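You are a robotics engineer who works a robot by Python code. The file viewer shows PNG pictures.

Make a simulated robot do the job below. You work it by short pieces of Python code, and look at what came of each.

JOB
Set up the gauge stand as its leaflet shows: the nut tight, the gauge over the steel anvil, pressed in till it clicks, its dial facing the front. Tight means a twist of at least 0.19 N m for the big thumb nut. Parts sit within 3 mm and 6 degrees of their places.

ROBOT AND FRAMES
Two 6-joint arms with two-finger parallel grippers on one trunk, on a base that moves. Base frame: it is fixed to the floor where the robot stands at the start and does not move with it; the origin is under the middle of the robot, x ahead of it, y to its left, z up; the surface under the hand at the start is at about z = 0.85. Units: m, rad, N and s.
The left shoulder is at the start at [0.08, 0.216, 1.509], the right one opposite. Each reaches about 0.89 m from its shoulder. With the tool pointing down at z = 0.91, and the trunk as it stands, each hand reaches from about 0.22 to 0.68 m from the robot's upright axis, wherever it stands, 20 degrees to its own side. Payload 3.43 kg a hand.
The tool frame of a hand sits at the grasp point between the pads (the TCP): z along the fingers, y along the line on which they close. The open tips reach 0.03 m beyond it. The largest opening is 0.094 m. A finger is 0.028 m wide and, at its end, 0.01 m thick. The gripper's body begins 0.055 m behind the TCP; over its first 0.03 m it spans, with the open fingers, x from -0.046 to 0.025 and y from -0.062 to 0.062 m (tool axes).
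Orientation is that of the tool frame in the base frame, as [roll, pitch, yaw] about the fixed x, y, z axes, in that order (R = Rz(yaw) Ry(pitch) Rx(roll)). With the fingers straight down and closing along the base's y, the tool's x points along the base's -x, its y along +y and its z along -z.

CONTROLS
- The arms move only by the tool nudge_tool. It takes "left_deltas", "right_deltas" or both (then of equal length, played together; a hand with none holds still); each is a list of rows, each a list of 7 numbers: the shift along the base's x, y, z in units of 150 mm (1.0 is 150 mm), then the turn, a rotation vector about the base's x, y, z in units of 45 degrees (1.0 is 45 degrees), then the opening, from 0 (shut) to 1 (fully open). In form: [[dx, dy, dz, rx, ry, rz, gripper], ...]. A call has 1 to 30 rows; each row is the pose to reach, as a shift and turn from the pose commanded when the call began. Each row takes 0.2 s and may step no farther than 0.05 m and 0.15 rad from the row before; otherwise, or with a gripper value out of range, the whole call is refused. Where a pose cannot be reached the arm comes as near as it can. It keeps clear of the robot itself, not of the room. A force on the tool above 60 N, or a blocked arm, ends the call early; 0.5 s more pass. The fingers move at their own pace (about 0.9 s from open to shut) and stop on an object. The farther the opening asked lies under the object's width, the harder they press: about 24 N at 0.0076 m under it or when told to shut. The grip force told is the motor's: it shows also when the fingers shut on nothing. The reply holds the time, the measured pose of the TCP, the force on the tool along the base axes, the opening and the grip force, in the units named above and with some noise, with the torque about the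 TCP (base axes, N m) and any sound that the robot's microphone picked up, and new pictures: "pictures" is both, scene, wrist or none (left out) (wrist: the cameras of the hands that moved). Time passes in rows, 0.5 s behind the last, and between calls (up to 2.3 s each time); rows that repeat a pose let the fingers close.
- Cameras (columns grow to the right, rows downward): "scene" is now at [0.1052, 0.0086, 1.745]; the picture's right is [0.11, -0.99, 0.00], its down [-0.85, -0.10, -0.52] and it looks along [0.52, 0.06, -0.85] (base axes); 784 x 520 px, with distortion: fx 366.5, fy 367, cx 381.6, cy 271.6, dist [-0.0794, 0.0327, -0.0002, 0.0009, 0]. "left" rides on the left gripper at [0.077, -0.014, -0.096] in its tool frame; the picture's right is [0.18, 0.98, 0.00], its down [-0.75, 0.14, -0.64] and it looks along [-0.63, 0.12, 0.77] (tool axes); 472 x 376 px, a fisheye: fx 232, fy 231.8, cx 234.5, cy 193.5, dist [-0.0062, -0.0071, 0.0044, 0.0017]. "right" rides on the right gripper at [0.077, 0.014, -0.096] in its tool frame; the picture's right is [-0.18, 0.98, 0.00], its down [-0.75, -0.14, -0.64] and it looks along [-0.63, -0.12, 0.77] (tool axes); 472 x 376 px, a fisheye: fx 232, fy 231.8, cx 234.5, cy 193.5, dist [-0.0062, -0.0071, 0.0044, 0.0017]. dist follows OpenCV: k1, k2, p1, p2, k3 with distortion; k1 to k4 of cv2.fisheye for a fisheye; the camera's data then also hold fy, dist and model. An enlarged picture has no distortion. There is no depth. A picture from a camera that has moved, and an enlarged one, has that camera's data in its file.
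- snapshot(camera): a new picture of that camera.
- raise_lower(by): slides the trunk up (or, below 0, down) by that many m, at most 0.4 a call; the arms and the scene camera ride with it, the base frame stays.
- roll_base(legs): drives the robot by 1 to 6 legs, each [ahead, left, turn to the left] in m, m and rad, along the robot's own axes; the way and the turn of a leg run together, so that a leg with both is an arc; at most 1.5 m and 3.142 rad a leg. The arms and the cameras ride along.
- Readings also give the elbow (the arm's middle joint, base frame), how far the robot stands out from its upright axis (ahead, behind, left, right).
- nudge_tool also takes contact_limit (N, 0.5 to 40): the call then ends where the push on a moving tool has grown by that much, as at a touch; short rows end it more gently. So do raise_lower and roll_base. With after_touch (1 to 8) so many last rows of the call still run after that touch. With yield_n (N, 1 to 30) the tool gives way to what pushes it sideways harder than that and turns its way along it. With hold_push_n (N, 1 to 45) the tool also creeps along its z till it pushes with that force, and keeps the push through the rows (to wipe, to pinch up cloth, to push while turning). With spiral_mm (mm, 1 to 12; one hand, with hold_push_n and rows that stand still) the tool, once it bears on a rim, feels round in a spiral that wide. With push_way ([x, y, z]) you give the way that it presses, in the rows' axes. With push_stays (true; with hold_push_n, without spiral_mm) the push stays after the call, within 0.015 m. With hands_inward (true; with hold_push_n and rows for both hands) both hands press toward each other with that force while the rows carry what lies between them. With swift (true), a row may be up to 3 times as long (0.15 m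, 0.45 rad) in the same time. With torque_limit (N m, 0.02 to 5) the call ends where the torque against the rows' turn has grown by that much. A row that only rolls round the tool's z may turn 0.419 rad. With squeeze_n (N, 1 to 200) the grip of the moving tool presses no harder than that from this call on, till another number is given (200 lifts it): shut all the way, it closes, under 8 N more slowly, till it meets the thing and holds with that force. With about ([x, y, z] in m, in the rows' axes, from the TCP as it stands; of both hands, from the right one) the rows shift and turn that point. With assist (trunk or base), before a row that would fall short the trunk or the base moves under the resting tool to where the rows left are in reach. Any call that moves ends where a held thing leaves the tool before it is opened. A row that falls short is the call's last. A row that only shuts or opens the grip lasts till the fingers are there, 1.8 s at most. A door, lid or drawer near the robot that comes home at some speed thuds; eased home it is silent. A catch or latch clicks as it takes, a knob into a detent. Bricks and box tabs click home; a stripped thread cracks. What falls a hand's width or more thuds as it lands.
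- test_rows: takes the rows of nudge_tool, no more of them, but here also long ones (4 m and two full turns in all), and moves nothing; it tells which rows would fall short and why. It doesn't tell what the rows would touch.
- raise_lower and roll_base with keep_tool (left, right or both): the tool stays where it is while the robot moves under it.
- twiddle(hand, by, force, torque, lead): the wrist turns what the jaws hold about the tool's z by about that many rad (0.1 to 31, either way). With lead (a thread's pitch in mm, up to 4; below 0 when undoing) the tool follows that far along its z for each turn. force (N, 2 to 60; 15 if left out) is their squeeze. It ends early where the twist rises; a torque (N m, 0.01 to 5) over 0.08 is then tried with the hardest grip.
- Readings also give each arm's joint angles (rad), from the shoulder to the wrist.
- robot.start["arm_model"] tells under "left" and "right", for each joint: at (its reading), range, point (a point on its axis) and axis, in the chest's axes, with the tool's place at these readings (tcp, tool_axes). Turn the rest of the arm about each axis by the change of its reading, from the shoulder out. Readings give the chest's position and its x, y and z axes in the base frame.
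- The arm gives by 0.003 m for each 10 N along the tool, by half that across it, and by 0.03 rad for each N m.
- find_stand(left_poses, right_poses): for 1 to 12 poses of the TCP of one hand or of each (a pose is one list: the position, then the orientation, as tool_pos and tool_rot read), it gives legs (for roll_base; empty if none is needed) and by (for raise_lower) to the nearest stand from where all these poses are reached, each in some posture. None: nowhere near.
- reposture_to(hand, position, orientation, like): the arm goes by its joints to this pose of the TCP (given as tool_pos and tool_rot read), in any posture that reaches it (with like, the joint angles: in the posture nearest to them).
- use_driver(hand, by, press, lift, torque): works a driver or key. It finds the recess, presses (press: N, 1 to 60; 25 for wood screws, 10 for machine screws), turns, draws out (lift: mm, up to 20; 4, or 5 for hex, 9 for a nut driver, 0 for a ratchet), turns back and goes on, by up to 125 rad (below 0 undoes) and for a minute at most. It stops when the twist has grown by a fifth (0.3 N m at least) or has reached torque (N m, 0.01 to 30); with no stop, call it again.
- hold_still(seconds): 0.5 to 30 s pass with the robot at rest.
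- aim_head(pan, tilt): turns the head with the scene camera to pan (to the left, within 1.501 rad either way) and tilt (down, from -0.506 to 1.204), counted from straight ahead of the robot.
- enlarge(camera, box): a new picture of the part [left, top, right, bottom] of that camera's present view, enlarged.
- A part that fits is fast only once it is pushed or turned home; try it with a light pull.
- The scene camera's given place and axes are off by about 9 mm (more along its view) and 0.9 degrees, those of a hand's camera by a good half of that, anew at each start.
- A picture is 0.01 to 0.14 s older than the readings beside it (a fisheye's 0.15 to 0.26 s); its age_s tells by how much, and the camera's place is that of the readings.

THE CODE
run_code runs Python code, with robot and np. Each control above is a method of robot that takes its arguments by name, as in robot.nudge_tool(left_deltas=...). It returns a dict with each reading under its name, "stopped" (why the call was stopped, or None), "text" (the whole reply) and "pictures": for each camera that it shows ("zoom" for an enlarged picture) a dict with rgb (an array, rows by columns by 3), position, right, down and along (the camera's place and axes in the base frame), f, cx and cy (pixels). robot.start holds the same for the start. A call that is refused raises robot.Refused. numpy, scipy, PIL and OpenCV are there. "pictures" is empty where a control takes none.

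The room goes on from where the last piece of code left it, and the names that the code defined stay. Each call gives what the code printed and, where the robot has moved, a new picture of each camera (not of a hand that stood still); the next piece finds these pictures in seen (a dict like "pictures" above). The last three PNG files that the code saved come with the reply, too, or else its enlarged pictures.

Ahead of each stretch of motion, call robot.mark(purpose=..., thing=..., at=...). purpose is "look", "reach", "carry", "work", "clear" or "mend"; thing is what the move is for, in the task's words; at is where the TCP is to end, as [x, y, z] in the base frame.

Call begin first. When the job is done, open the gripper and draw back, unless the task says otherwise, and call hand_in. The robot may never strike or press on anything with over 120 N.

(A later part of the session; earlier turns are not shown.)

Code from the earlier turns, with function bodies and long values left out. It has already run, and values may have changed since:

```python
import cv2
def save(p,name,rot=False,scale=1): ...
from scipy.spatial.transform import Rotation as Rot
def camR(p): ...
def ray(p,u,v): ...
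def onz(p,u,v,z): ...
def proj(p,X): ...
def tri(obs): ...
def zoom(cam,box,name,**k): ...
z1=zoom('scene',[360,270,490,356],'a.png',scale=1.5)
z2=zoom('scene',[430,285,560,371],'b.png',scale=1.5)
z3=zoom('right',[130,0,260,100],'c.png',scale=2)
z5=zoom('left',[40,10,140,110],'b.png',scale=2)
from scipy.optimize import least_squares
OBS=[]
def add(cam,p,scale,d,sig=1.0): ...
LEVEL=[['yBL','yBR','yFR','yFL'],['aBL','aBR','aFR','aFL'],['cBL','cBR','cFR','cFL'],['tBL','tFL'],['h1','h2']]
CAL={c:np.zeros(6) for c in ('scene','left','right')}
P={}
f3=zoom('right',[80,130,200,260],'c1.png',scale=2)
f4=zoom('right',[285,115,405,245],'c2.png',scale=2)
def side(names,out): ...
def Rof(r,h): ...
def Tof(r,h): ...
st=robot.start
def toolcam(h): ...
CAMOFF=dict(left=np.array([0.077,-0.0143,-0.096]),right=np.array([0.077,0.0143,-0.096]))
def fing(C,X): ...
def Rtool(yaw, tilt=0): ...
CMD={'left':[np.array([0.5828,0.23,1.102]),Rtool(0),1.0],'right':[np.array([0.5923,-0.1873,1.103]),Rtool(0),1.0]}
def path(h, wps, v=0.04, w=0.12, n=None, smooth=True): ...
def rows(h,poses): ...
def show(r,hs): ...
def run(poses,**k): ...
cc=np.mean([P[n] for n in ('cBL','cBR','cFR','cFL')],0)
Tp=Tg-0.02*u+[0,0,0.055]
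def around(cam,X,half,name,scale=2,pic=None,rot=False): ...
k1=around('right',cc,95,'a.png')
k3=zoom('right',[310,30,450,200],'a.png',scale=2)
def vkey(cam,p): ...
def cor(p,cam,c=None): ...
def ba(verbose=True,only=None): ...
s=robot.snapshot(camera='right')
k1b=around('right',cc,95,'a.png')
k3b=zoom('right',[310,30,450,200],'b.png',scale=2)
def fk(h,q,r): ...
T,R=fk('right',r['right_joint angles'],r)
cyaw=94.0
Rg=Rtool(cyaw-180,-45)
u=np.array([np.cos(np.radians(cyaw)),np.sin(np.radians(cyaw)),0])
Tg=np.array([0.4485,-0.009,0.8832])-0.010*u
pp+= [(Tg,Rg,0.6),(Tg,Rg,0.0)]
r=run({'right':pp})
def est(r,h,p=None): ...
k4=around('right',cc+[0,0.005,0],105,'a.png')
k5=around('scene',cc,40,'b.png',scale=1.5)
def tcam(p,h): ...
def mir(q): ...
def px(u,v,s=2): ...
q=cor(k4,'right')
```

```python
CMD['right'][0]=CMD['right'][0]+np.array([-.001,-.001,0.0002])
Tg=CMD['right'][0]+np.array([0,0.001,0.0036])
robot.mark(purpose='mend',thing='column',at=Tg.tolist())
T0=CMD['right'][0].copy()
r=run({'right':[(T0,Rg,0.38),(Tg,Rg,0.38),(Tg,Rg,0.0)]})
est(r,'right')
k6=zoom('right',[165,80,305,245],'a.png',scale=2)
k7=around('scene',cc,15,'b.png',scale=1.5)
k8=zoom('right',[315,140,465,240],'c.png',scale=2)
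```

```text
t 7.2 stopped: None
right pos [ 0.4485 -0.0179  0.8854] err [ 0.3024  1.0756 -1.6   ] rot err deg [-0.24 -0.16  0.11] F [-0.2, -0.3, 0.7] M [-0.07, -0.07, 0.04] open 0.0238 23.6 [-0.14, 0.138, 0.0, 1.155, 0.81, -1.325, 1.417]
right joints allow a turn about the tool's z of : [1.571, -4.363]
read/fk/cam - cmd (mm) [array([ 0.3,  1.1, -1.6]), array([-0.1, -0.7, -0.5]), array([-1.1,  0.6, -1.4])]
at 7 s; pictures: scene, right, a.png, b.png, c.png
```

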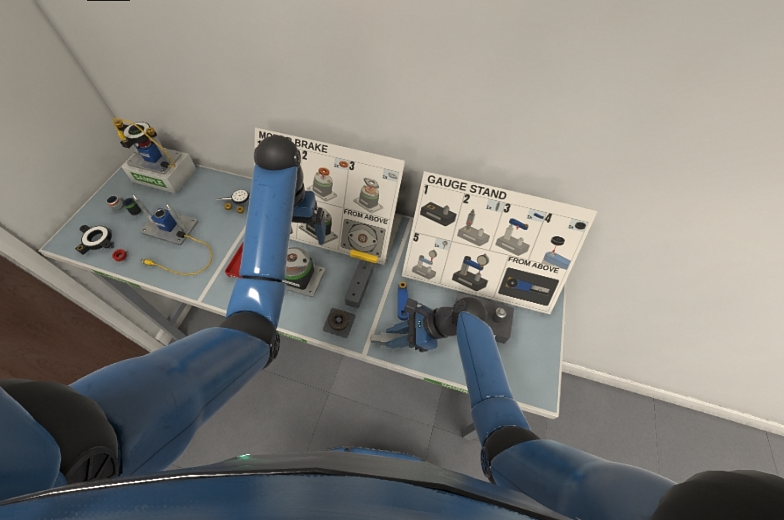

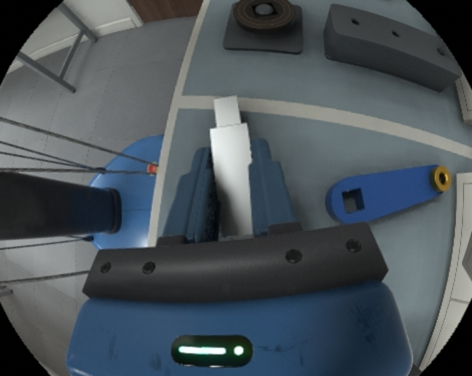

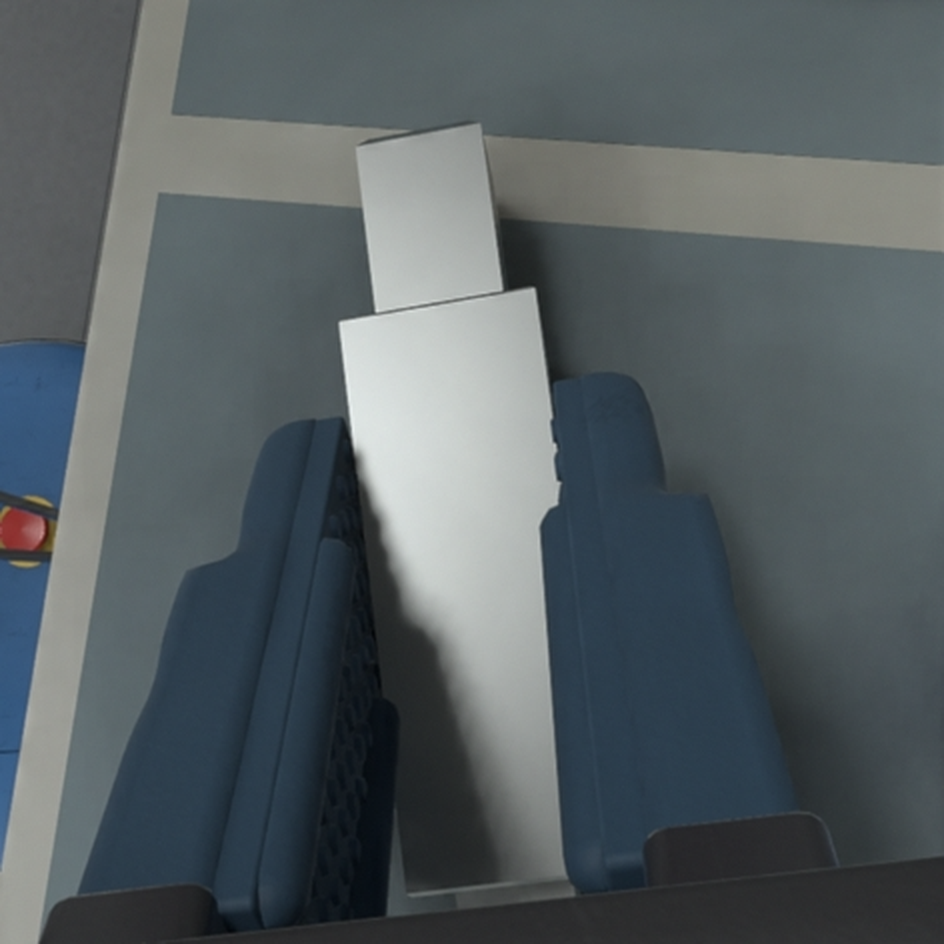

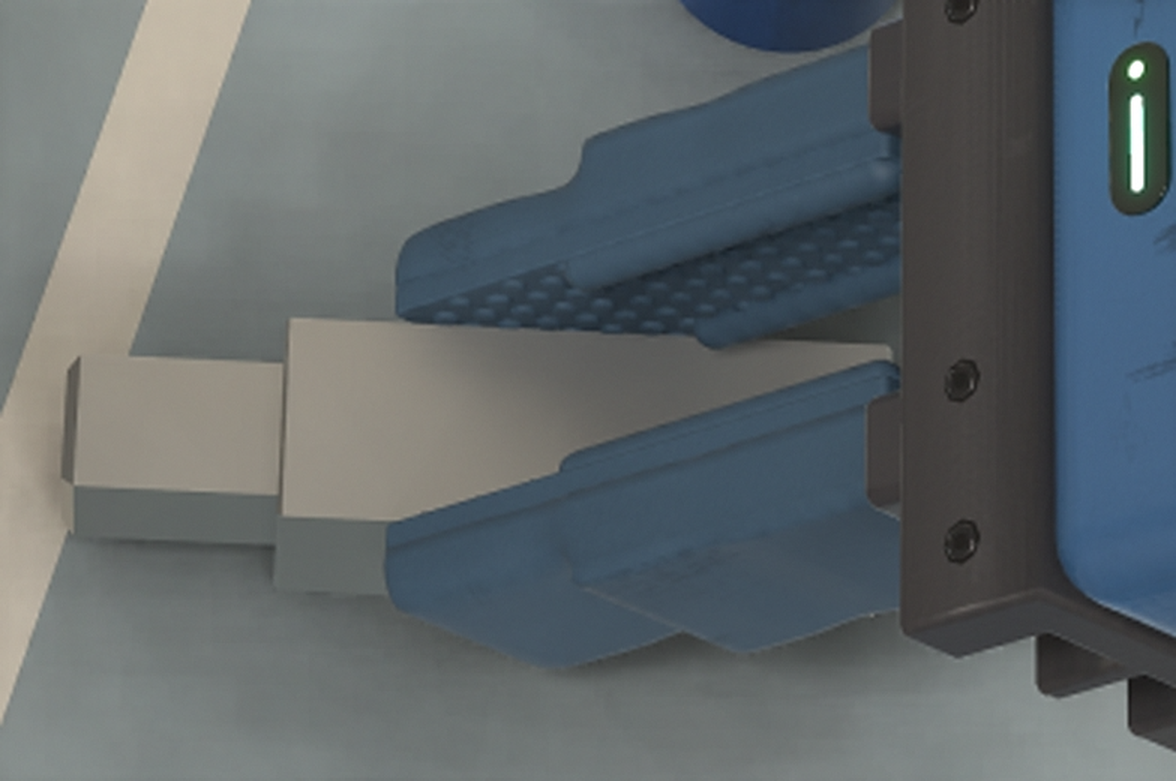

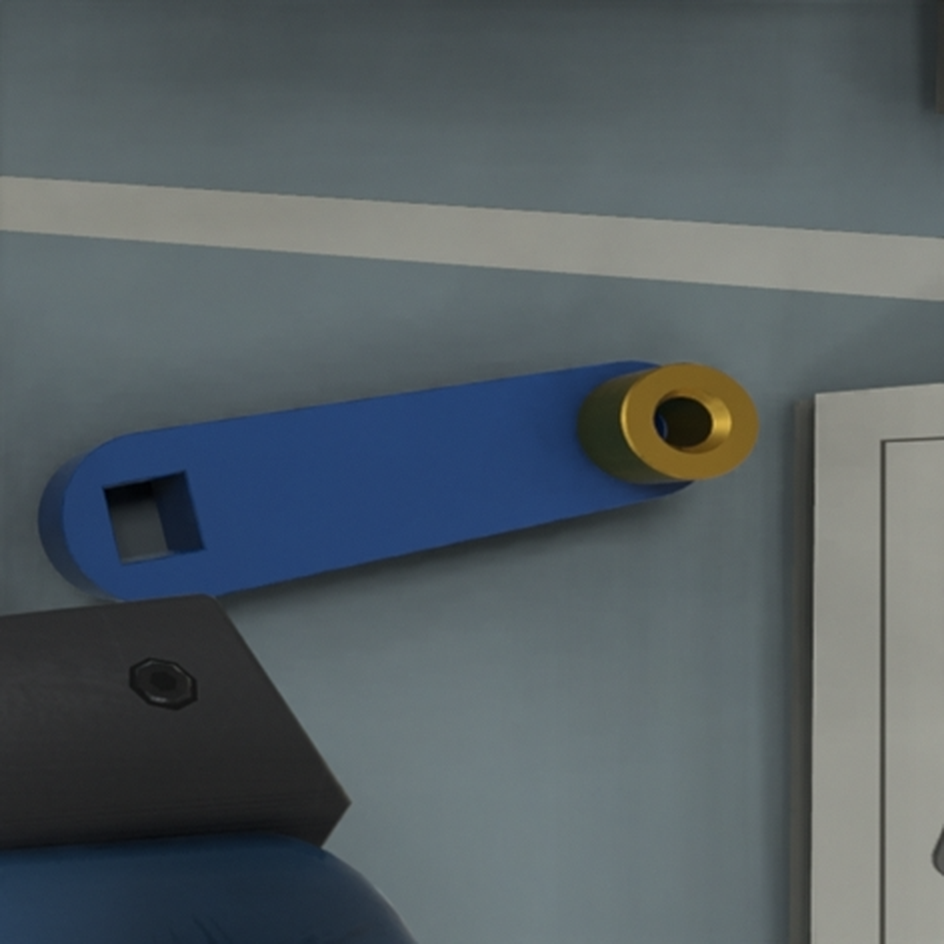

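```python
add('right',k8,2,dict(aFL=(104,488),aBL=(186,470),aBR=(205,548),aFR=(121,564),bush=(690,421),leaf=(815,394)))
add('right',k6,2,dict(tapeL=(172,114),tapeR=(158,192)))
add('scene',k5,1.5,dict(tapeL=(265,560),tapeR=(310,577)))
add('left',z5,2,dict(tapeL=(795,207),tapeR=(755,181)))
add('scene',z1,1.5,dict(tapeL=(17,756),tapeR=(58,770)))
LEVEL.append(['tapeL','tapeR'])
OBS[:]=[o for o in OBS if vkey(o[0],o[1])!=vkey('right',k1)]
ba(); print(fing(CAL,None))
q=cor(k6,'right')
zt=P['cBL'][2]
for n,(a,b) in dict(BL=(535,288),FL=(339,321),FR=(408,893)).items(): print(n,onz(q,*px(a,b),zt))
for n,(a,b) in dict(tBL=(481,124),tFL=(357,147)).items(): print(n,onz(q,*px(a,b),zt-.004))
```

```text
scene [ 0.0028  0.0016  0.0026 -0.0014  0.0216 -0.0105] [0.0035 0.0033 0.0025 0.0036 0.0038 0.0031]
left [-0.0023  0.0027 -0.0015 -0.006   0.0021 -0.0005] [0.0005 0.0007 0.0008 0.0036 0.0029 0.0027]
right [ 0.0003  0.001  -0.0017  0.0103  0.0016 -0.0081] [0.0005 0.0008 0.0008 0.0041 0.0026 0.0027]
left [0.505  0.2157 1.1989] [ 0.0006 -0.0001  0.0004 -0.0004  0.0005  0.0002]
right [ 0.462  -0.0302  1.008 ] [ 0.0009 -0.0001 -0.0009  0.      0.0003  0.    ]
right [ 0.5156 -0.1711  1.1986] [-0.0007 -0.001  -0.0004  0.0014 -0.0001 -0.0005]
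scene [0.1047 0.0086 1.7451] [ 0.0001  0.      0.     -0.0001  0.0002 -0.0001]
scene [0.1052 0.0086 1.745 ] [-0.      0.      0.      0.0001  0.0001 -0.0001]
aBL [ 0.53   -0.0193  0.8641] [0.0008 0.0007 0.0014]
aBR [ 0.5318 -0.0336  0.8641] [0.0008 0.0007 0.0014]
aFL [ 0.5156 -0.0212  0.8641] [0.0008 0.0007 0.0014]
aFR [ 0.5174 -0.0355  0.864 ] [0.0008 0.0007 0.0014]
bush [ 0.6029 -0.0171  0.872 ] [0.0009 0.0007 0.0014]
cBL [0.458  0.0256 0.8724] [0.0008 0.0007 0.0014]
cBR [ 0.4631 -0.0432  0.8725] [0.0008 0.0007 0.0014]
cFL [0.4342 0.0241 0.8724] [0.0008 0.0008 0.0014]
cFR [ 0.4392 -0.0448  0.8724] [0.0008 0.0008 0.0014]
h1 [0.5509 0.1097 0.8843] [0.0008 0.0007 0.0014]
h2 [0.5871 0.1027 0.8844] [0.0009 0.0007 0.0015]
leaf [ 0.6411 -0.012   0.854 ] [0.001  0.0007 0.0016]
tBL [0.4524 0.0491 0.868 ] [0.0008 0.0008 0.0014]
tFL [0.4362 0.0479 0.868 ] [0.0008 0.0008 0.0014]
tapeL [0.4042 0.0681 0.8484] [0.0008 0.0008 0.0014]
tapeR [0.4015 0.0562 0.8484] [0.0008 0.0008 0.0014]
yBL [ 0.5595 -0.1748  0.8883] [0.001  0.0009 0.0016]
yBR [ 0.5534 -0.2076  0.8881] [0.001  0.001  0.0016]
yFL [ 0.5267 -0.1682  0.8883] [0.0009 0.0009 0.0016]
yFR [ 0.5202 -0.2011  0.8882] [0.001  0.0009 0.0016]
rms 0.5175815407154022 []
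[ 0.6961  0.591   0.4163  0.3039 -0.649   0.5991 -0.6177  0.1365 -0.4461 -0.126  -0.5353  0.7912 -0.0584 -0.0941  0.4954 -0.0738]
BL [0.457  0.0259 0.8724]
FL [0.4331 0.0243 0.8724]
FR [ 0.4381 -0.0444  0.8724]
tBL [0.4513 0.0493 0.8684]
tFL [0.4355 0.0483 0.8684]
at 7 s; pictures: none, as the robot has not moved
```

```python
def toolpose(p,h):
    q=cor(p,h); t=tcam(p,h); R=camR(q)@camR(t).T; return q['position']-R@t['position'],R
Tn,Rn=toolpose(k6,'right'); print(Tn,CMD['right'][0])
tip_t=Rn.T@(np.array([0.4433,0.0503,0.8604])-Tn); ax_t=Rn.T@np.array([np.cos(np.radians(94.15)),np.sin(np.radians(94.15)),0]); print(tip_t,ax_t)
hole=np.mean([P[n] for n in ('yBL','yBR','yFR','yFL')],0)
q=cor(z3,'right')
E=[onz(q,*px(*a),hole[2]) for a in ((160,379),(850,390),(272,865),(830,872))]
print([np.degrees(np.arctan2(*(b-a)[[1,0]]))-90 for a,b in (E[:2],E[2:])])
PSI=-11.2
Ri=Rtool(PSI,45)
def slerp(A,B,t): return Rot.from_rotvec(t*Rot.from_matrix(B@A.T).as_rotvec()).as_matrix()@A
Ti=hole+[0,0,0.012]-Ri@tip_t; print(Ti)
T0=CMD['right'][0]
wp=[(T0+[0,0,0.04],Rg,0),(np.array([0.465,-0.07,0.985]),slerp(Rg,Ri,.35),0),(Ti+[0,0,0.025],Ri,0),(Ti,Ri,0)]
pp=path('right',wp); pp.append(pp[-1])
print(len(pp),np.array([T+R@tip_t for T,R,g in pp])[::2])
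tr=robot.test_rows(right_deltas=rows('right',pp))['text']; print(tr)
if 'every row is in reach' in tr:
    robot.mark(purpose='carry',thing='column',at=(Ti-[0,0,0.037]).tolist())
    r=run({'right':pp}); est(r,'right')
    m1=around('right',hole+[0,0,0.015],60,'a.png')
    m2=around('scene',hole+[0,0,0.02],30,'b.png',scale=1.5)
    m3=zoom('right',[165,80,305,245],'c.png',scale=2)
```

```text
[ 0.4481 -0.0184  0.8864] [ 0.4482 -0.019   0.887 ]
[ 0.0306 -0.0001  0.0669] [ 0.7102 -0.0025  0.704 ]
[np.float64(-10.892389958396805), np.float64(-10.803616585600707)]
[ 0.5147 -0.1829  0.9692]
21 [[ 0.4433  0.0498  0.8751]
 [ 0.4441  0.0375  0.9062]
 [ 0.4471  0.0132  0.9156]
 [ 0.4525 -0.0129  0.9254]
 [ 0.4623 -0.0423  0.9258]
 [ 0.4757 -0.0737  0.9211]
 [ 0.491  -0.1054  0.9188]
 [ 0.5079 -0.1365  0.9189]
 [ 0.5261 -0.1667  0.9216]
 [ 0.5398 -0.1878  0.9136]
 [ 0.5399 -0.1879  0.9002]]
every row is in reach
t 12.5 stopped: None
right pos [ 0.5144 -0.1827  0.9711] err [-0.3374  0.1884  1.9261] rot err deg [-0.15 -0.01 -0.15] F [0.3, -0.6, -4.6] M [0.01, 0.1, 0.01] open 0.0239 23.8 [-0.209, -0.155, 0.0, 1.749, -0.372, -0.887, 0.536]
right joints allow a turn about the tool's z of : [2.443, -3.491]
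read/fk/cam - cmd (mm) [array([-0.3,  0.2,  1.9]), array([-0.1, -1.1,  0.8]), array([-0.5,  1.7,  1.2])]
at 13 s; pictures: scene, right, a.png, b.png, c.png
```

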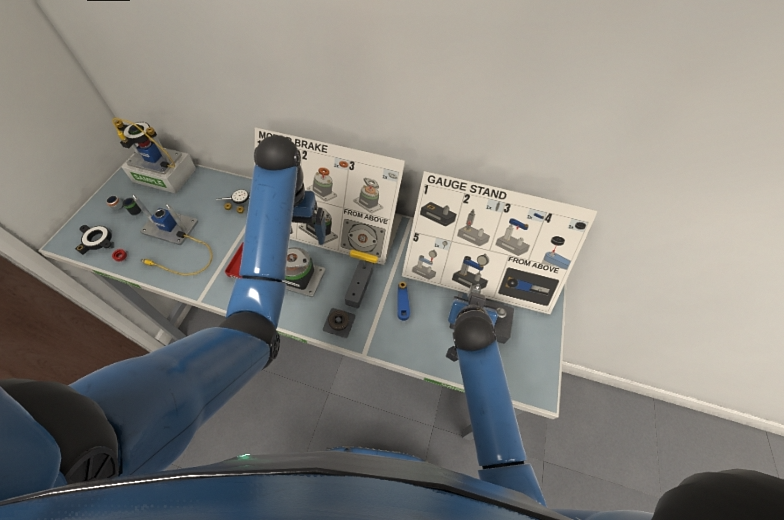

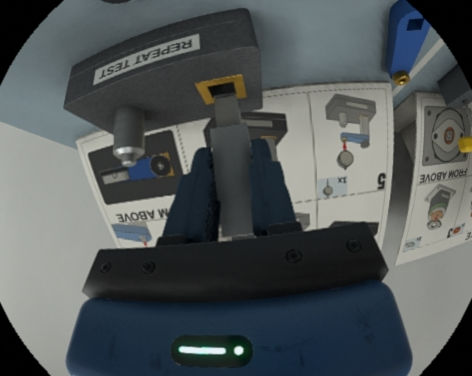

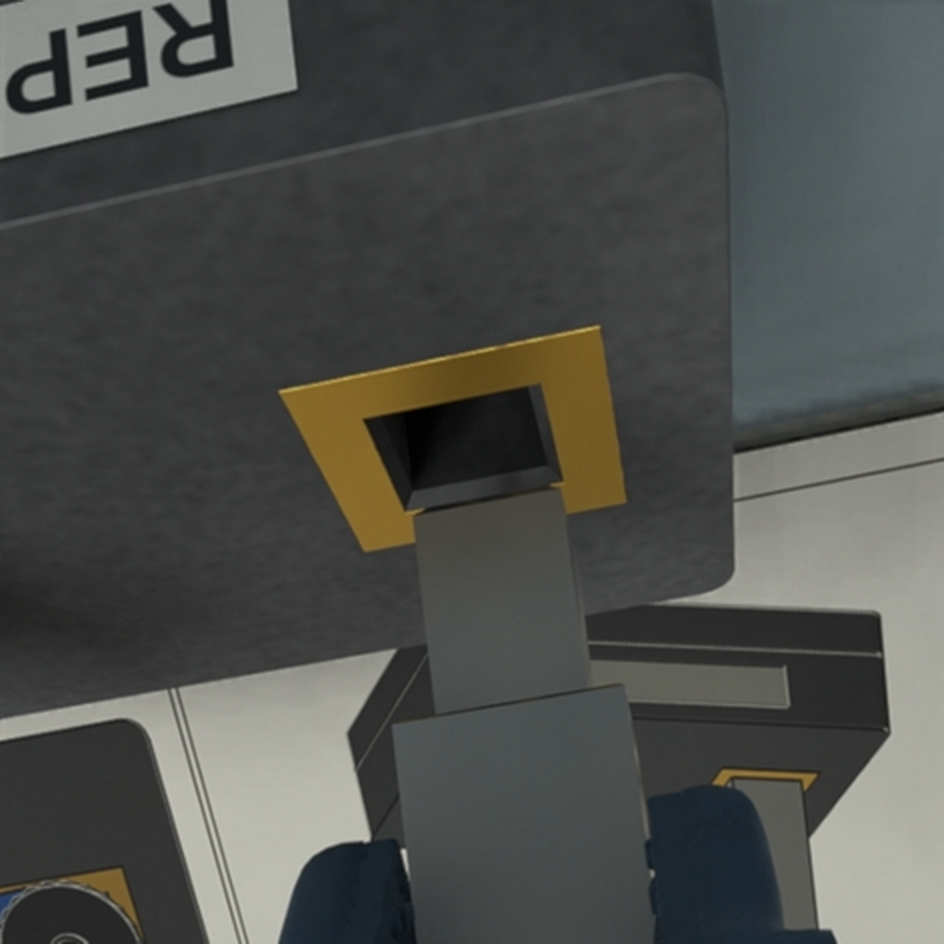

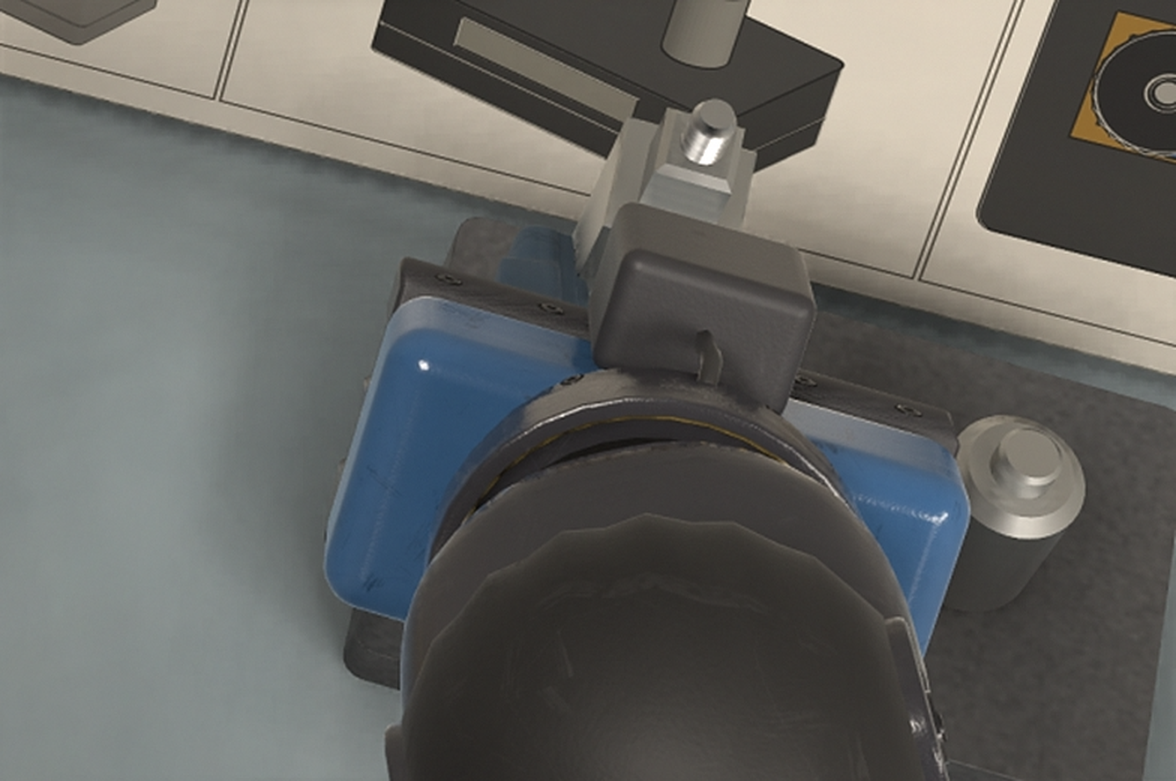

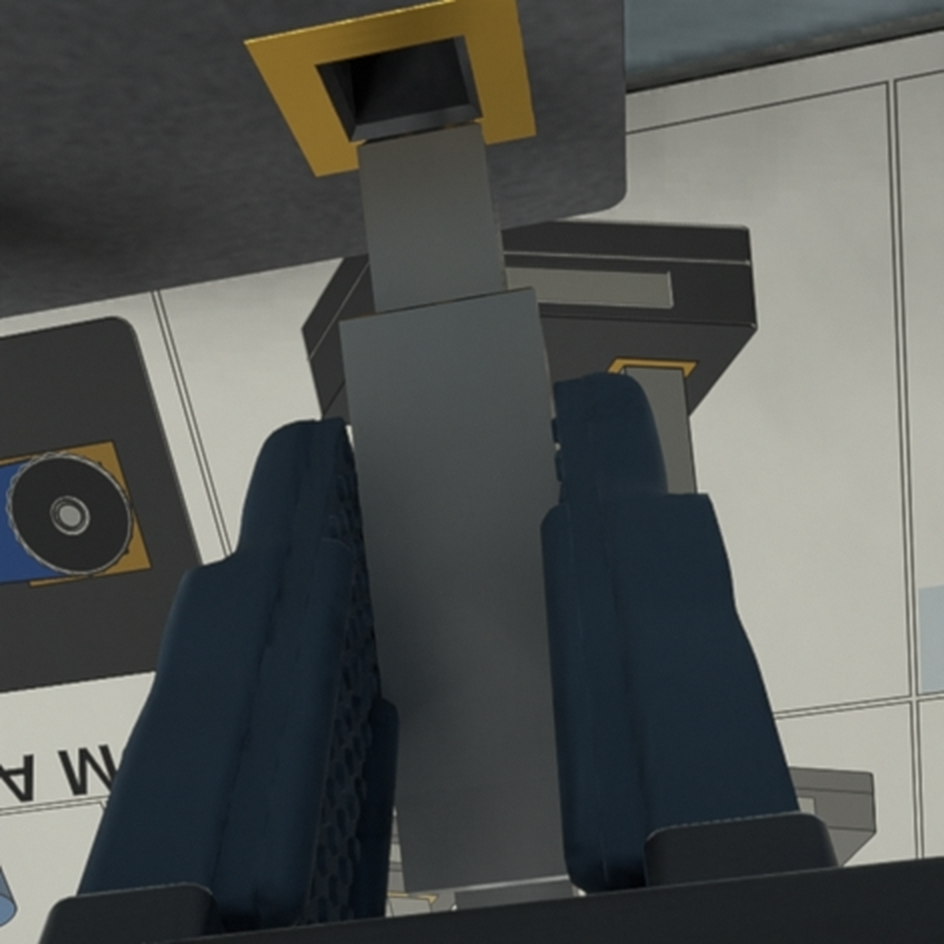

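```python
add('right',m1,2,dict(yFL=(600.5,328),yFR=(279,393),yBR=(365,552),yBL=(627,502)))
m4=zoom('right',[95,95,175,180],'a.png',scale=2)
add('scene',m2,1.5,dict(anv=(1029,455))); add('right',z3,2,dict(anv=(309,676)))
ba(only=['yFL','yFR','yBL','yBR','anv','tapeL','cBL'])
hole=np.mean([P[n] for n in ('yBL','yBR','yFR','yFL')],0)
Tn,Rn=toolpose(m1,'right'); print('tool',Tn,CMD['right'][0],'tip',Tn+Rn@tip_t,'axis',Rn@ax_t,'hole',hole)
# column pose from its front-face corners (PnP with known size)
def pnp(q,obs,X0,R0,wr=0.02):
    def res(x):
        R=Rot.from_rotvec(x[3:]).as_matrix()@R0
        return np.r_[(proj(q,x[:3]+np.array([o[0] for o in obs])@R.T)-np.array([o[1] for o in obs])).ravel()/0.4,x[3:]/wr]
    s=least_squares(res,np.r_[X0,0,0,0],x_scale=.01); return s.x[:3],np.degrees(s.x[3:]),s.fun.round(1)
Rb=Rot.from_euler('z',PSI,degrees=True).as_matrix()
obs=[((-.008,.008,.0015),px(481,124)),((-.008,-.008,.0015),px(358,147)),((-.012,.012,.025),px(534,288)),((-.012,-.012,.025),px(340,321)),((-.012,-.012,.094),px(406,892))]
print(pnp(cor(m3,'right'),obs,hole+[0,0,.012],Rb))
print(proj(cor(m4,'right'),P['anv'])*2)
```

```text
scene [ 0.0028  0.0005  0.0029 -0.0021  0.0222 -0.012 ] [0.0034 0.0032 0.0023 0.0035 0.0036 0.0029]
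left [-0.002   0.0028 -0.0016 -0.0052  0.0003 -0.0024] [0.0005 0.0007 0.0007 0.0035 0.0026 0.0025]
right [ 0.0003  0.0009 -0.0025  0.009   0.0015 -0.0086] [0.0005 0.0007 0.0007 0.0035 0.0024 0.0025]
left [0.505  0.2157 1.1989] [ 0.0003 -0.0001  0.0004 -0.0003  0.0002 -0.0001]
right [ 0.3971 -0.1431  0.9837] [ 0.0005 -0.0008 -0.0003  0.0003 -0.0001  0.0003]
right [ 0.462  -0.0302  1.008 ] [ 0.0009  0.0002 -0.0014 -0.0002  0.0005 -0.0001]
right [ 0.5156 -0.1711  1.1986] [-0.0008 -0.0006 -0.0005  0.0012  0.     -0.0007]
scene [0.1047 0.0086 1.7451] [ 0.      0.      0.     -0.0001  0.0001 -0.0001]
scene [0.1052 0.0086 1.745 ] [-0.     -0.      0.      0.      0.     -0.0001]
scene [0.1057 0.0084 1.745 ] [ 0.0001 -0.     -0.      0.      0.0003 -0.    ]
anv [ 0.5249 -0.2662  0.9351] [0.0009 0.0019 0.0049]
cBL [0.4581 0.0251 0.874 ] [0.0007 0.0007 0.001 ]
tapeL [0.4043 0.0673 0.8498] [0.0008 0.0007 0.0011]
yBL [ 0.5594 -0.1748  0.8903] [0.0008 0.0007 0.001 ]
yBR [ 0.5533 -0.2076  0.8902] [0.0009 0.0008 0.001 ]
yFL [ 0.5267 -0.1684  0.8903] [0.0008 0.0007 0.001 ]
yFR [ 0.5203 -0.2012  0.8903] [0.0008 0.0007 0.001 ]
rms 0.502549077892854 []
tool [ 0.5141 -0.1804  0.9696] [ 0.5147 -0.1829  0.9692] tip [ 0.5393 -0.1856  0.9007] axis [-0.005  -0.0031 -1.    ] hole [ 0.5399 -0.188   0.8903]
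(array([ 0.5386, -0.1852,  0.9007]), array([0.2691, 0.9985, 0.3124]), array([ 1. , -0.1, -1.3,  0.7,  1.2, -0.4, -0.7,  0.3, -0.2, -0.4,  0.2,  0.9,  0.3]))
[[496.9524 784.4546]]
at 13 s; pictures: a.png
```

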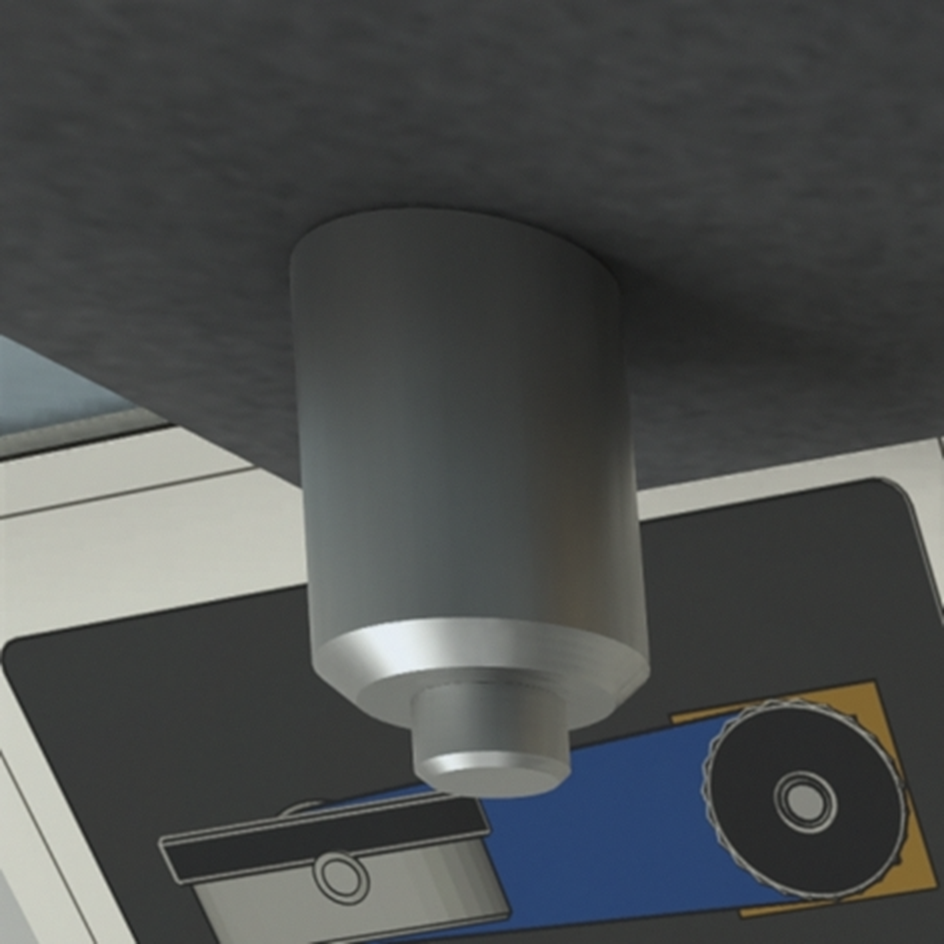

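```python
add('right',m4,2,dict(anv=(494,782)))
T0=CMD['right'][0].copy(); d=np.array([0.0009,-0.0026,0])
Ri2=Rtool(-11.1,45.3)
d=d+Ri@tip_t-Ri2@tip_t
pp=[(T0+d*0.6+[0,0,-.002],Ri2,0),(T0+d+[0,0,-.005],Ri2,0)]+[(T0+d+[0,0,-z],Ri2,0) for z in (.008,.011,.014,.018,.022,.026,.030,.033,.035,.0365,.038,.0395)]
r=run({'right':pp},contact_limit=8); print(r['text'][:300]); print(est(r,'right')-T0)
m5=zoom('right',[165,80,305,245],'a.png',scale=2,rot=False)
```

```text
t 15.6 stopped: stopped in row 13 (right hand): the force on the tool changed by as much as was asked; the commanded pose now lies on the row's line, as far along as the tool got
right pos [ 0.5147 -0.1844  0.9384] err [0. 0. 0.] rot err deg [0. 0. 0.] F [1.8, 1.0, -1.5] M [0.01, 0.01, 0.01] open 0.0238 24.0 [-0.202, -0.147, 0.0, 1.634, -0.407, -0.777, 0.585]
right joints allow a turn about the tool's z of : [2.443, -3.491]
stopped in row 13 (right hand) : the force on the tool changed by as much as was asked; the commanded pose now lies on the row's line, as far along as the tool got
t: 15.6
left_tool_pos: [0.5821, 0.2299, 1.1005]
left_tool_rot: [3.141, 0.002, 3.141]
left_force: [0.4, 0.7, -0.7]
left_torque: [0.02, 0.01, -0.02]
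left_opening: 0.0942
left_gripper_force: 0.0
left_joint angles: [0.028, 0.478, 0.0, 1.534, 0.0, -2.011, -0.028]
left_elbow: [0.2805, 0.2219, 1.2036]
righ
read/fk/cam - cmd (mm) [array([0., 0., 0.]), array([-0.7, -1.7, -1. ]), array([ 0.4,  0.5, -0.8])]
[-0.0001 -0.0019 -0.0314]
at 16 s; pictures: scene, right, a.png
```

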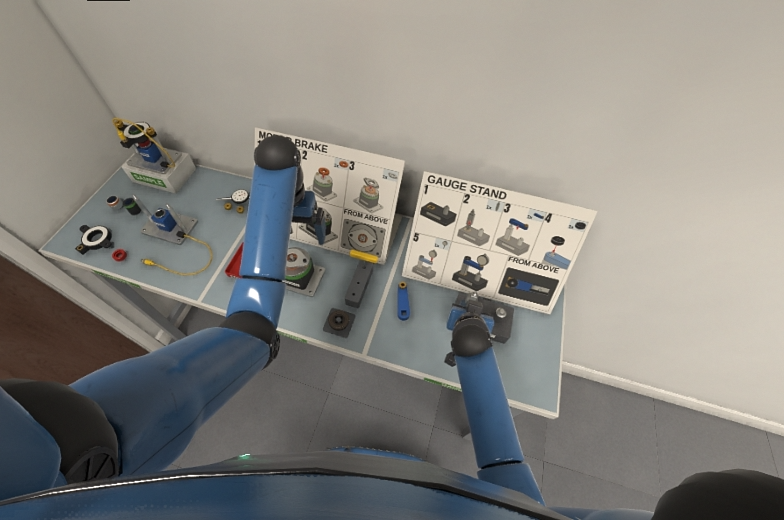

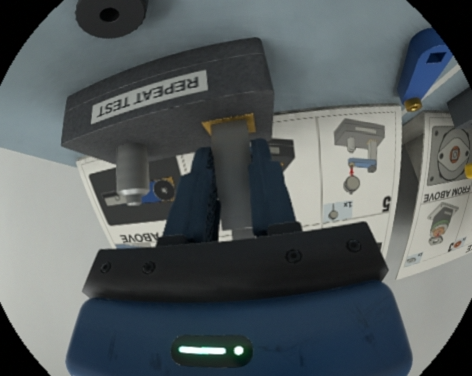

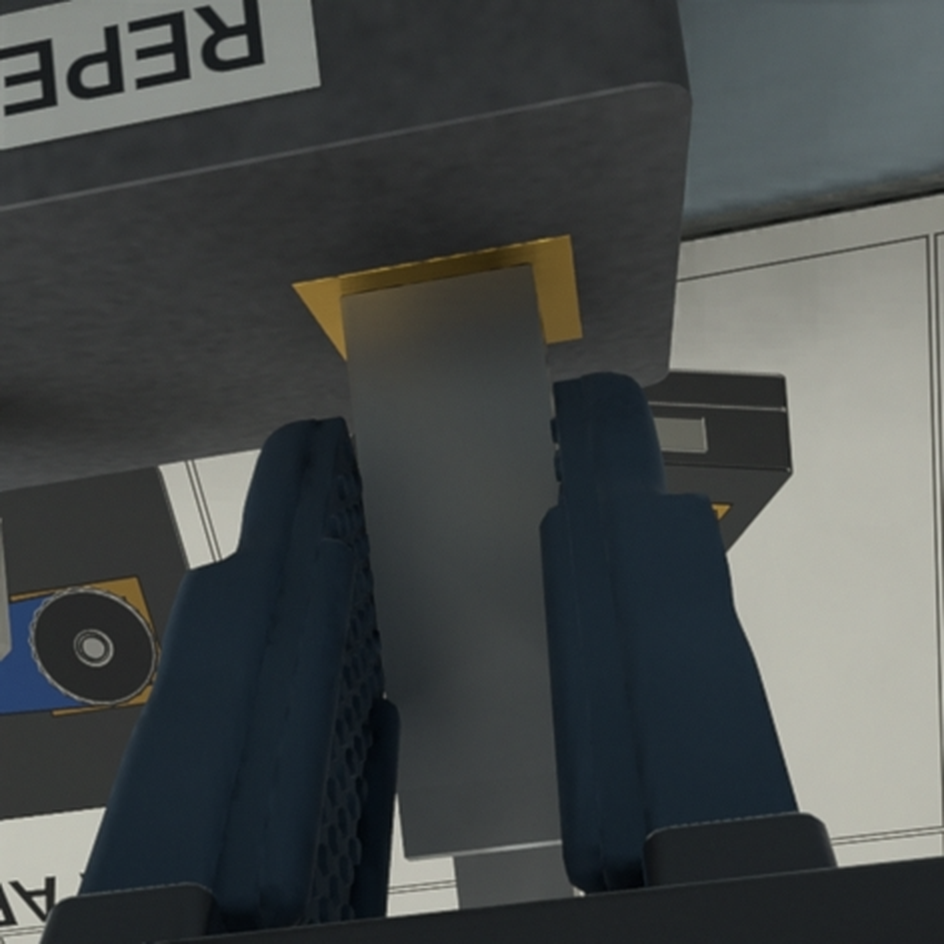

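```python
m6=zoom('right',[195,100,265,150],'a.png',scale=2)
m7=zoom('right',[65,0,160,50],'b.png',scale=2)
m8=around('scene',hole+[0,0,0.07],20,'c.png',scale=1.5)
add('right',m5,2,dict(yFL=(570,236),yFR=(292,284),yBL=(583,337)))
ba(only=['yFL','anv','tapeL'])
hole=np.mean([P[n] for n in ('yBL','yBR','yFR','yFL')],0)
q=cor(m5,'right')
for dz in (0,0.001): print(proj(q,[hole+Rb@[-.012,.012,dz],hole+Rb@[-.012,-.012,dz],hole+Rb@[-.012,-.012,.069+dz]])*2+.5)
print(toolpose(m5,'right'))
```

```text
scene [ 0.0031  0.0006  0.0028 -0.0019  0.022  -0.0123] [0.0034 0.0032 0.0022 0.0035 0.0036 0.0028]
left [-0.002   0.0029 -0.0016 -0.0052  0.0005 -0.0027] [0.0005 0.0007 0.0007 0.0035 0.0025 0.0024]
right [ 0.0003  0.0009 -0.0027  0.0086  0.0017 -0.009 ] [0.0005 0.0007 0.0007 0.0034 0.0024 0.0025]
left [0.505  0.2157 1.1989] [ 0.0003 -0.      0.0003 -0.0003  0.0002 -0.0001]
right [ 0.3971 -0.1431  0.9837] [ 0.0004 -0.0008  0.0001  0.0002 -0.      0.0004]
right [ 0.3979 -0.1457  0.9501] [ 0.0001 -0.0001 -0.0006  0.0002  0.     -0.0003]
right [ 0.462  -0.0302  1.008 ] [ 0.0009  0.0003 -0.0014 -0.0002  0.0005  0.    ]
right [ 0.5156 -0.1711  1.1986] [-0.0008 -0.0005 -0.0005  0.0011 -0.     -0.0006]
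scene [0.1047 0.0086 1.7451] [ 0.      0.      0.     -0.      0.0001 -0.0001]
scene [0.1052 0.0086 1.745 ] [-0.     -0.      0.      0.0001 -0.     -0.0002]
scene [0.1057 0.0084 1.745 ] [ 0.0001  0.     -0.     -0.0001  0.0003 -0.    ]
anv [ 0.525  -0.2664  0.9349] [0.0008 0.0008 0.0008]
tapeL [0.4044 0.0672 0.8499] [0.0007 0.0007 0.001 ]
yFL [ 0.5268 -0.1686  0.8905] [0.0007 0.0006 0.0008]
rms 0.5041075331914663 []
[[534.6063 259.2501]
 [339.7357 293.3015]
 [405.9513 861.0315]]
[[535.6729 267.2372]
 [340.6519 301.157 ]
 [406.9579 869.6615]]
(array([ 0.5146, -0.1835,  0.9375]), array([[-0.6885,  0.1964,  0.6982],
       [ 0.1379,  0.9805, -0.1399],
       [-0.7121, -0.    , -0.7021]]))
at 16 s; pictures: a.png, b.png, c.png
```

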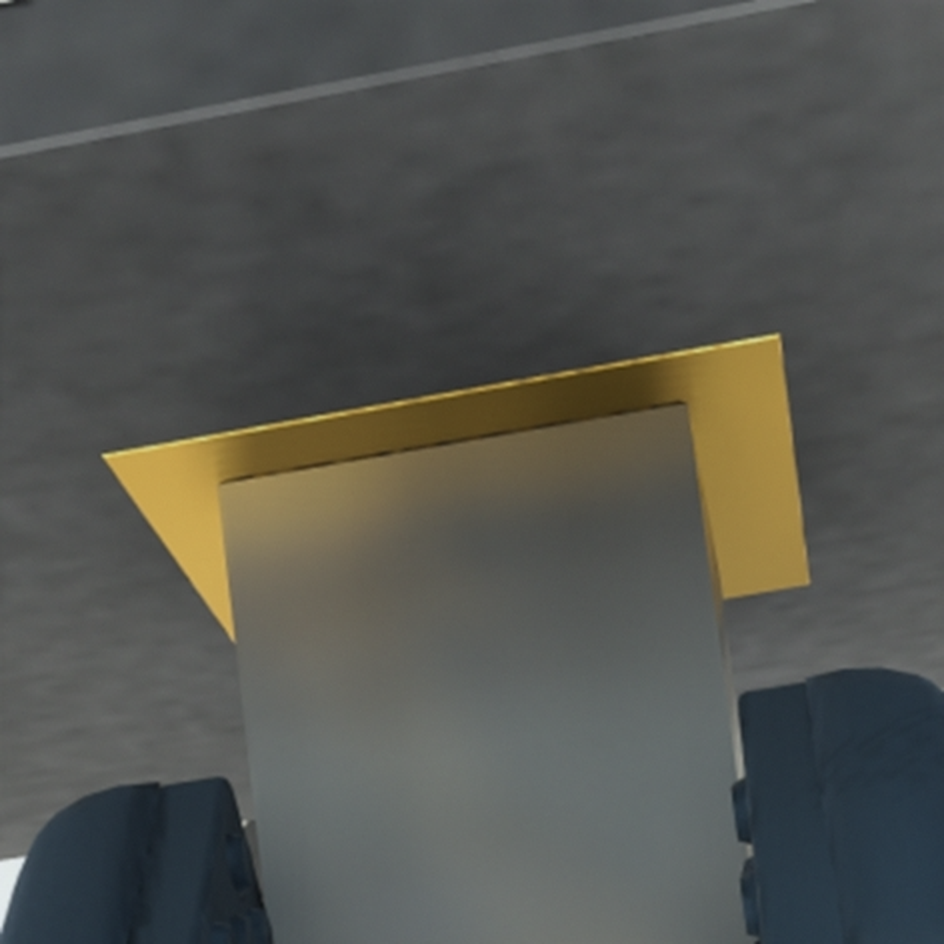

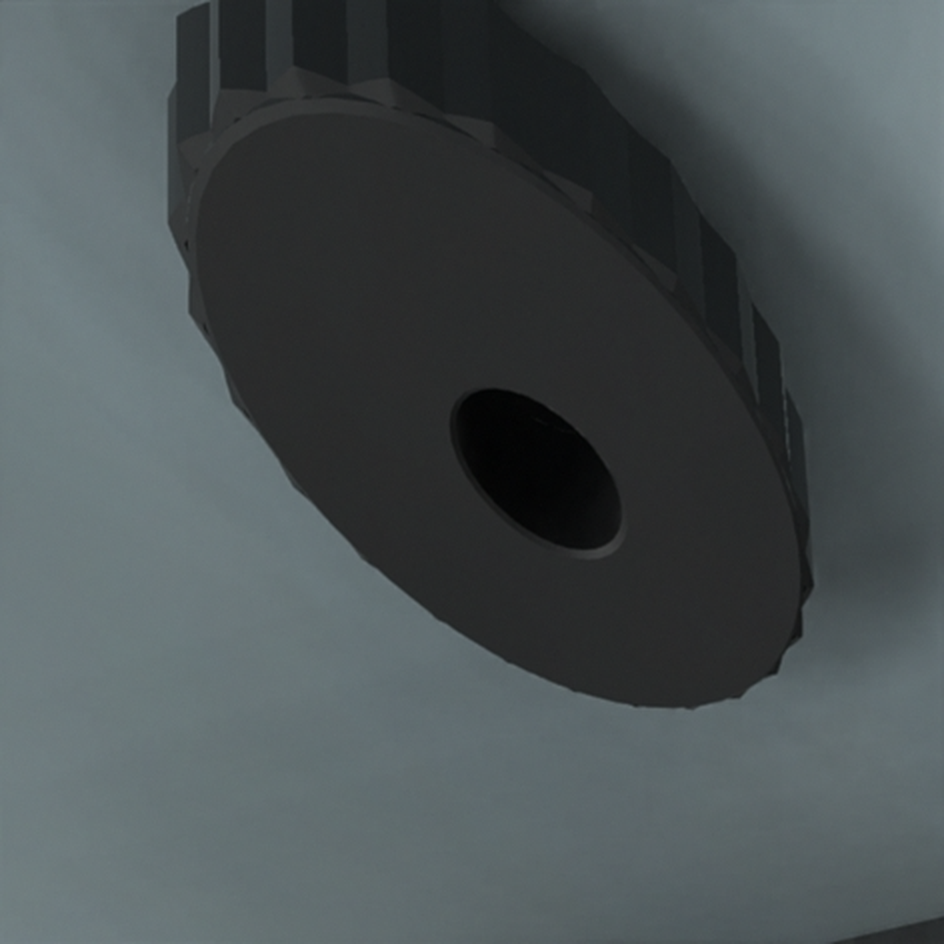

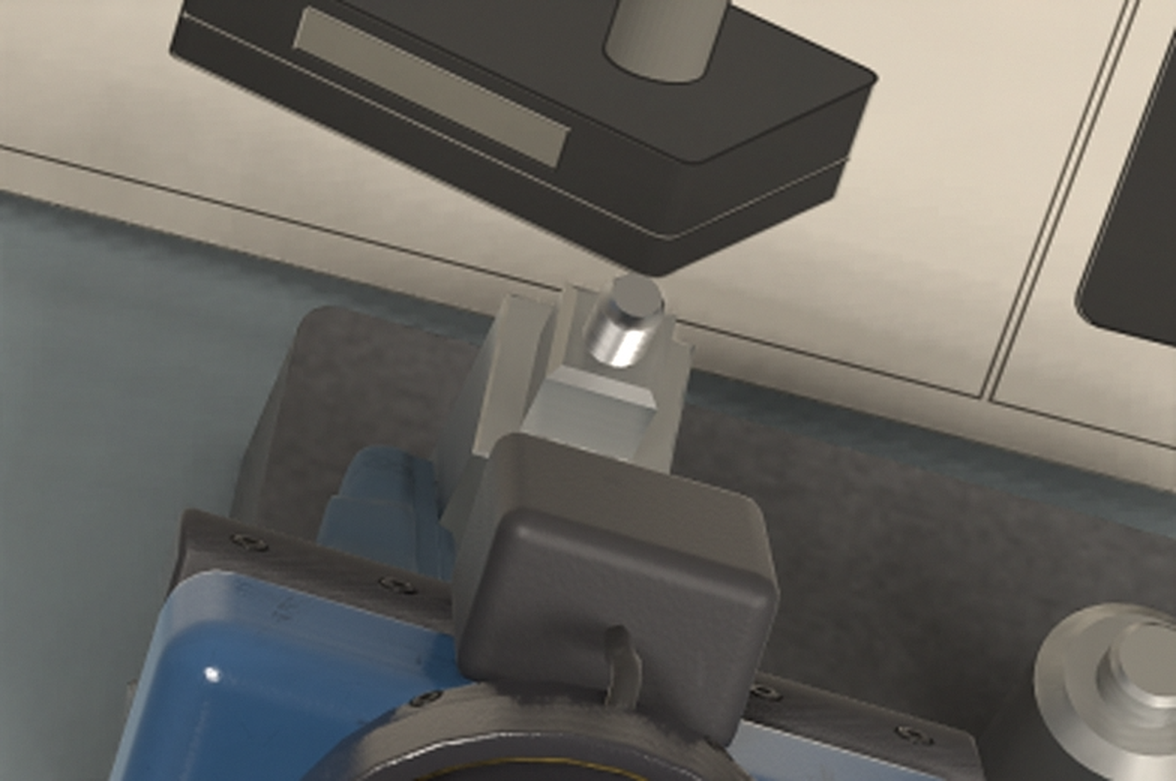

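```python
add('right',m7,2,dict(nut=(538,470))); add('scene',z2,1.5,dict(nut=(359.5,602))); add('scene',z1,1.5,dict(nut=(995.5,746.5)))
add('scene',m8,1.5,dict(stud=(636,297)))
print(tri([(cor(m7,'right'),*px(538,470)),(cor(z2,'scene'),*px(359.5,602,1.5))]))
CMD['right']=[np.array([0.5150,-0.1848,0.9372]),Ri2.copy(),0]
ah=np.mean([P[n] for n in ('aBL','aBR','aFR','aFL')],0); ad=(P['bush']-ah)*[1,1,0]; print(ah,np.linalg.norm(ad)); ad/=np.linalg.norm(ad); ayaw=np.degrees(np.arctan2(ad[1],ad[0])); print(ayaw)
Ra=Rtool(ayaw); Ta=np.r_[(ah+0.032*ad)[:2],0.8835]
T0=CMD['right'][0].copy()
Tb=T0-0.06*Ri2[:,2]
robot.mark(purpose='clear',thing='column',at=Tb.tolist())
r=run({'right':[(T0,Ri2,0.6)]+[(T0+(Tb-T0)*s,Ri2,0.6) for s in (.2,.6,1)]})
n1=around('scene',hole+[0,0,0.07],20,'a.png',scale=1.5)
robot.mark(purpose='reach',thing='blue arm',at=Ta.tolist())
pp=path('right',[(np.array([0.48,-0.09,0.985]),slerp(Ri2,Ra,.45),0.6),(Ta+[0,0,0.06],Ra,0.6),(Ta+[0,0,0.025],Ra,0.6)]); pp.append(pp[-1])
r=run({'right':pp}); est(r,'right')
n2=around('right',ah+0.03*ad,75,'b.png')
n3=around('right',hole+[0,0,0.06],60,'c.png')
```

```text
(array([ 0.4359, -0.2029,  0.8643]), [0.0004, 0.0004])
[ 0.5238 -0.028   0.8658] 0.07972682114163028
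7.518850118118944
t 17.6 stopped: None
right pos [ 0.4719 -0.1786  0.9789] err [-1.2499 -2.0107 -0.5037] rot err deg [-0.09 -0.12 -0.29] F [-0.4, 0.1, -0.1] M [0.02, -0.01, 0.03] open 0.0568 0.1 [-0.26, -0.271, 0.0, 1.874, -0.41, -0.909, 0.593]
right joints allow a turn about the tool's z of : [2.443, -3.491]
t 19.9 stopped: None
right pos [ 0.5552 -0.024   0.9086] err [-0.3223 -0.2308  0.1   ] rot err deg [-0.04  0.05 -0.04] F [-0.8, -0.3, 0.0] M [-0.03, 0.02, -0.01] open 0.0568 0.1 [-0.384, 0.504, 0.0, 0.88, -0.002, -1.386, 0.255]
right joints allow a turn about the tool's z of : [2.618, -3.142]
read/fk/cam - cmd (mm) [array([-0.3, -0.2,  0.1]), array([-0.6, -1.7,  0.3]), array([-0.4,  0.7,  0.4])]
at 20 s; pictures: scene, right, a.png, b.png, c.png
```

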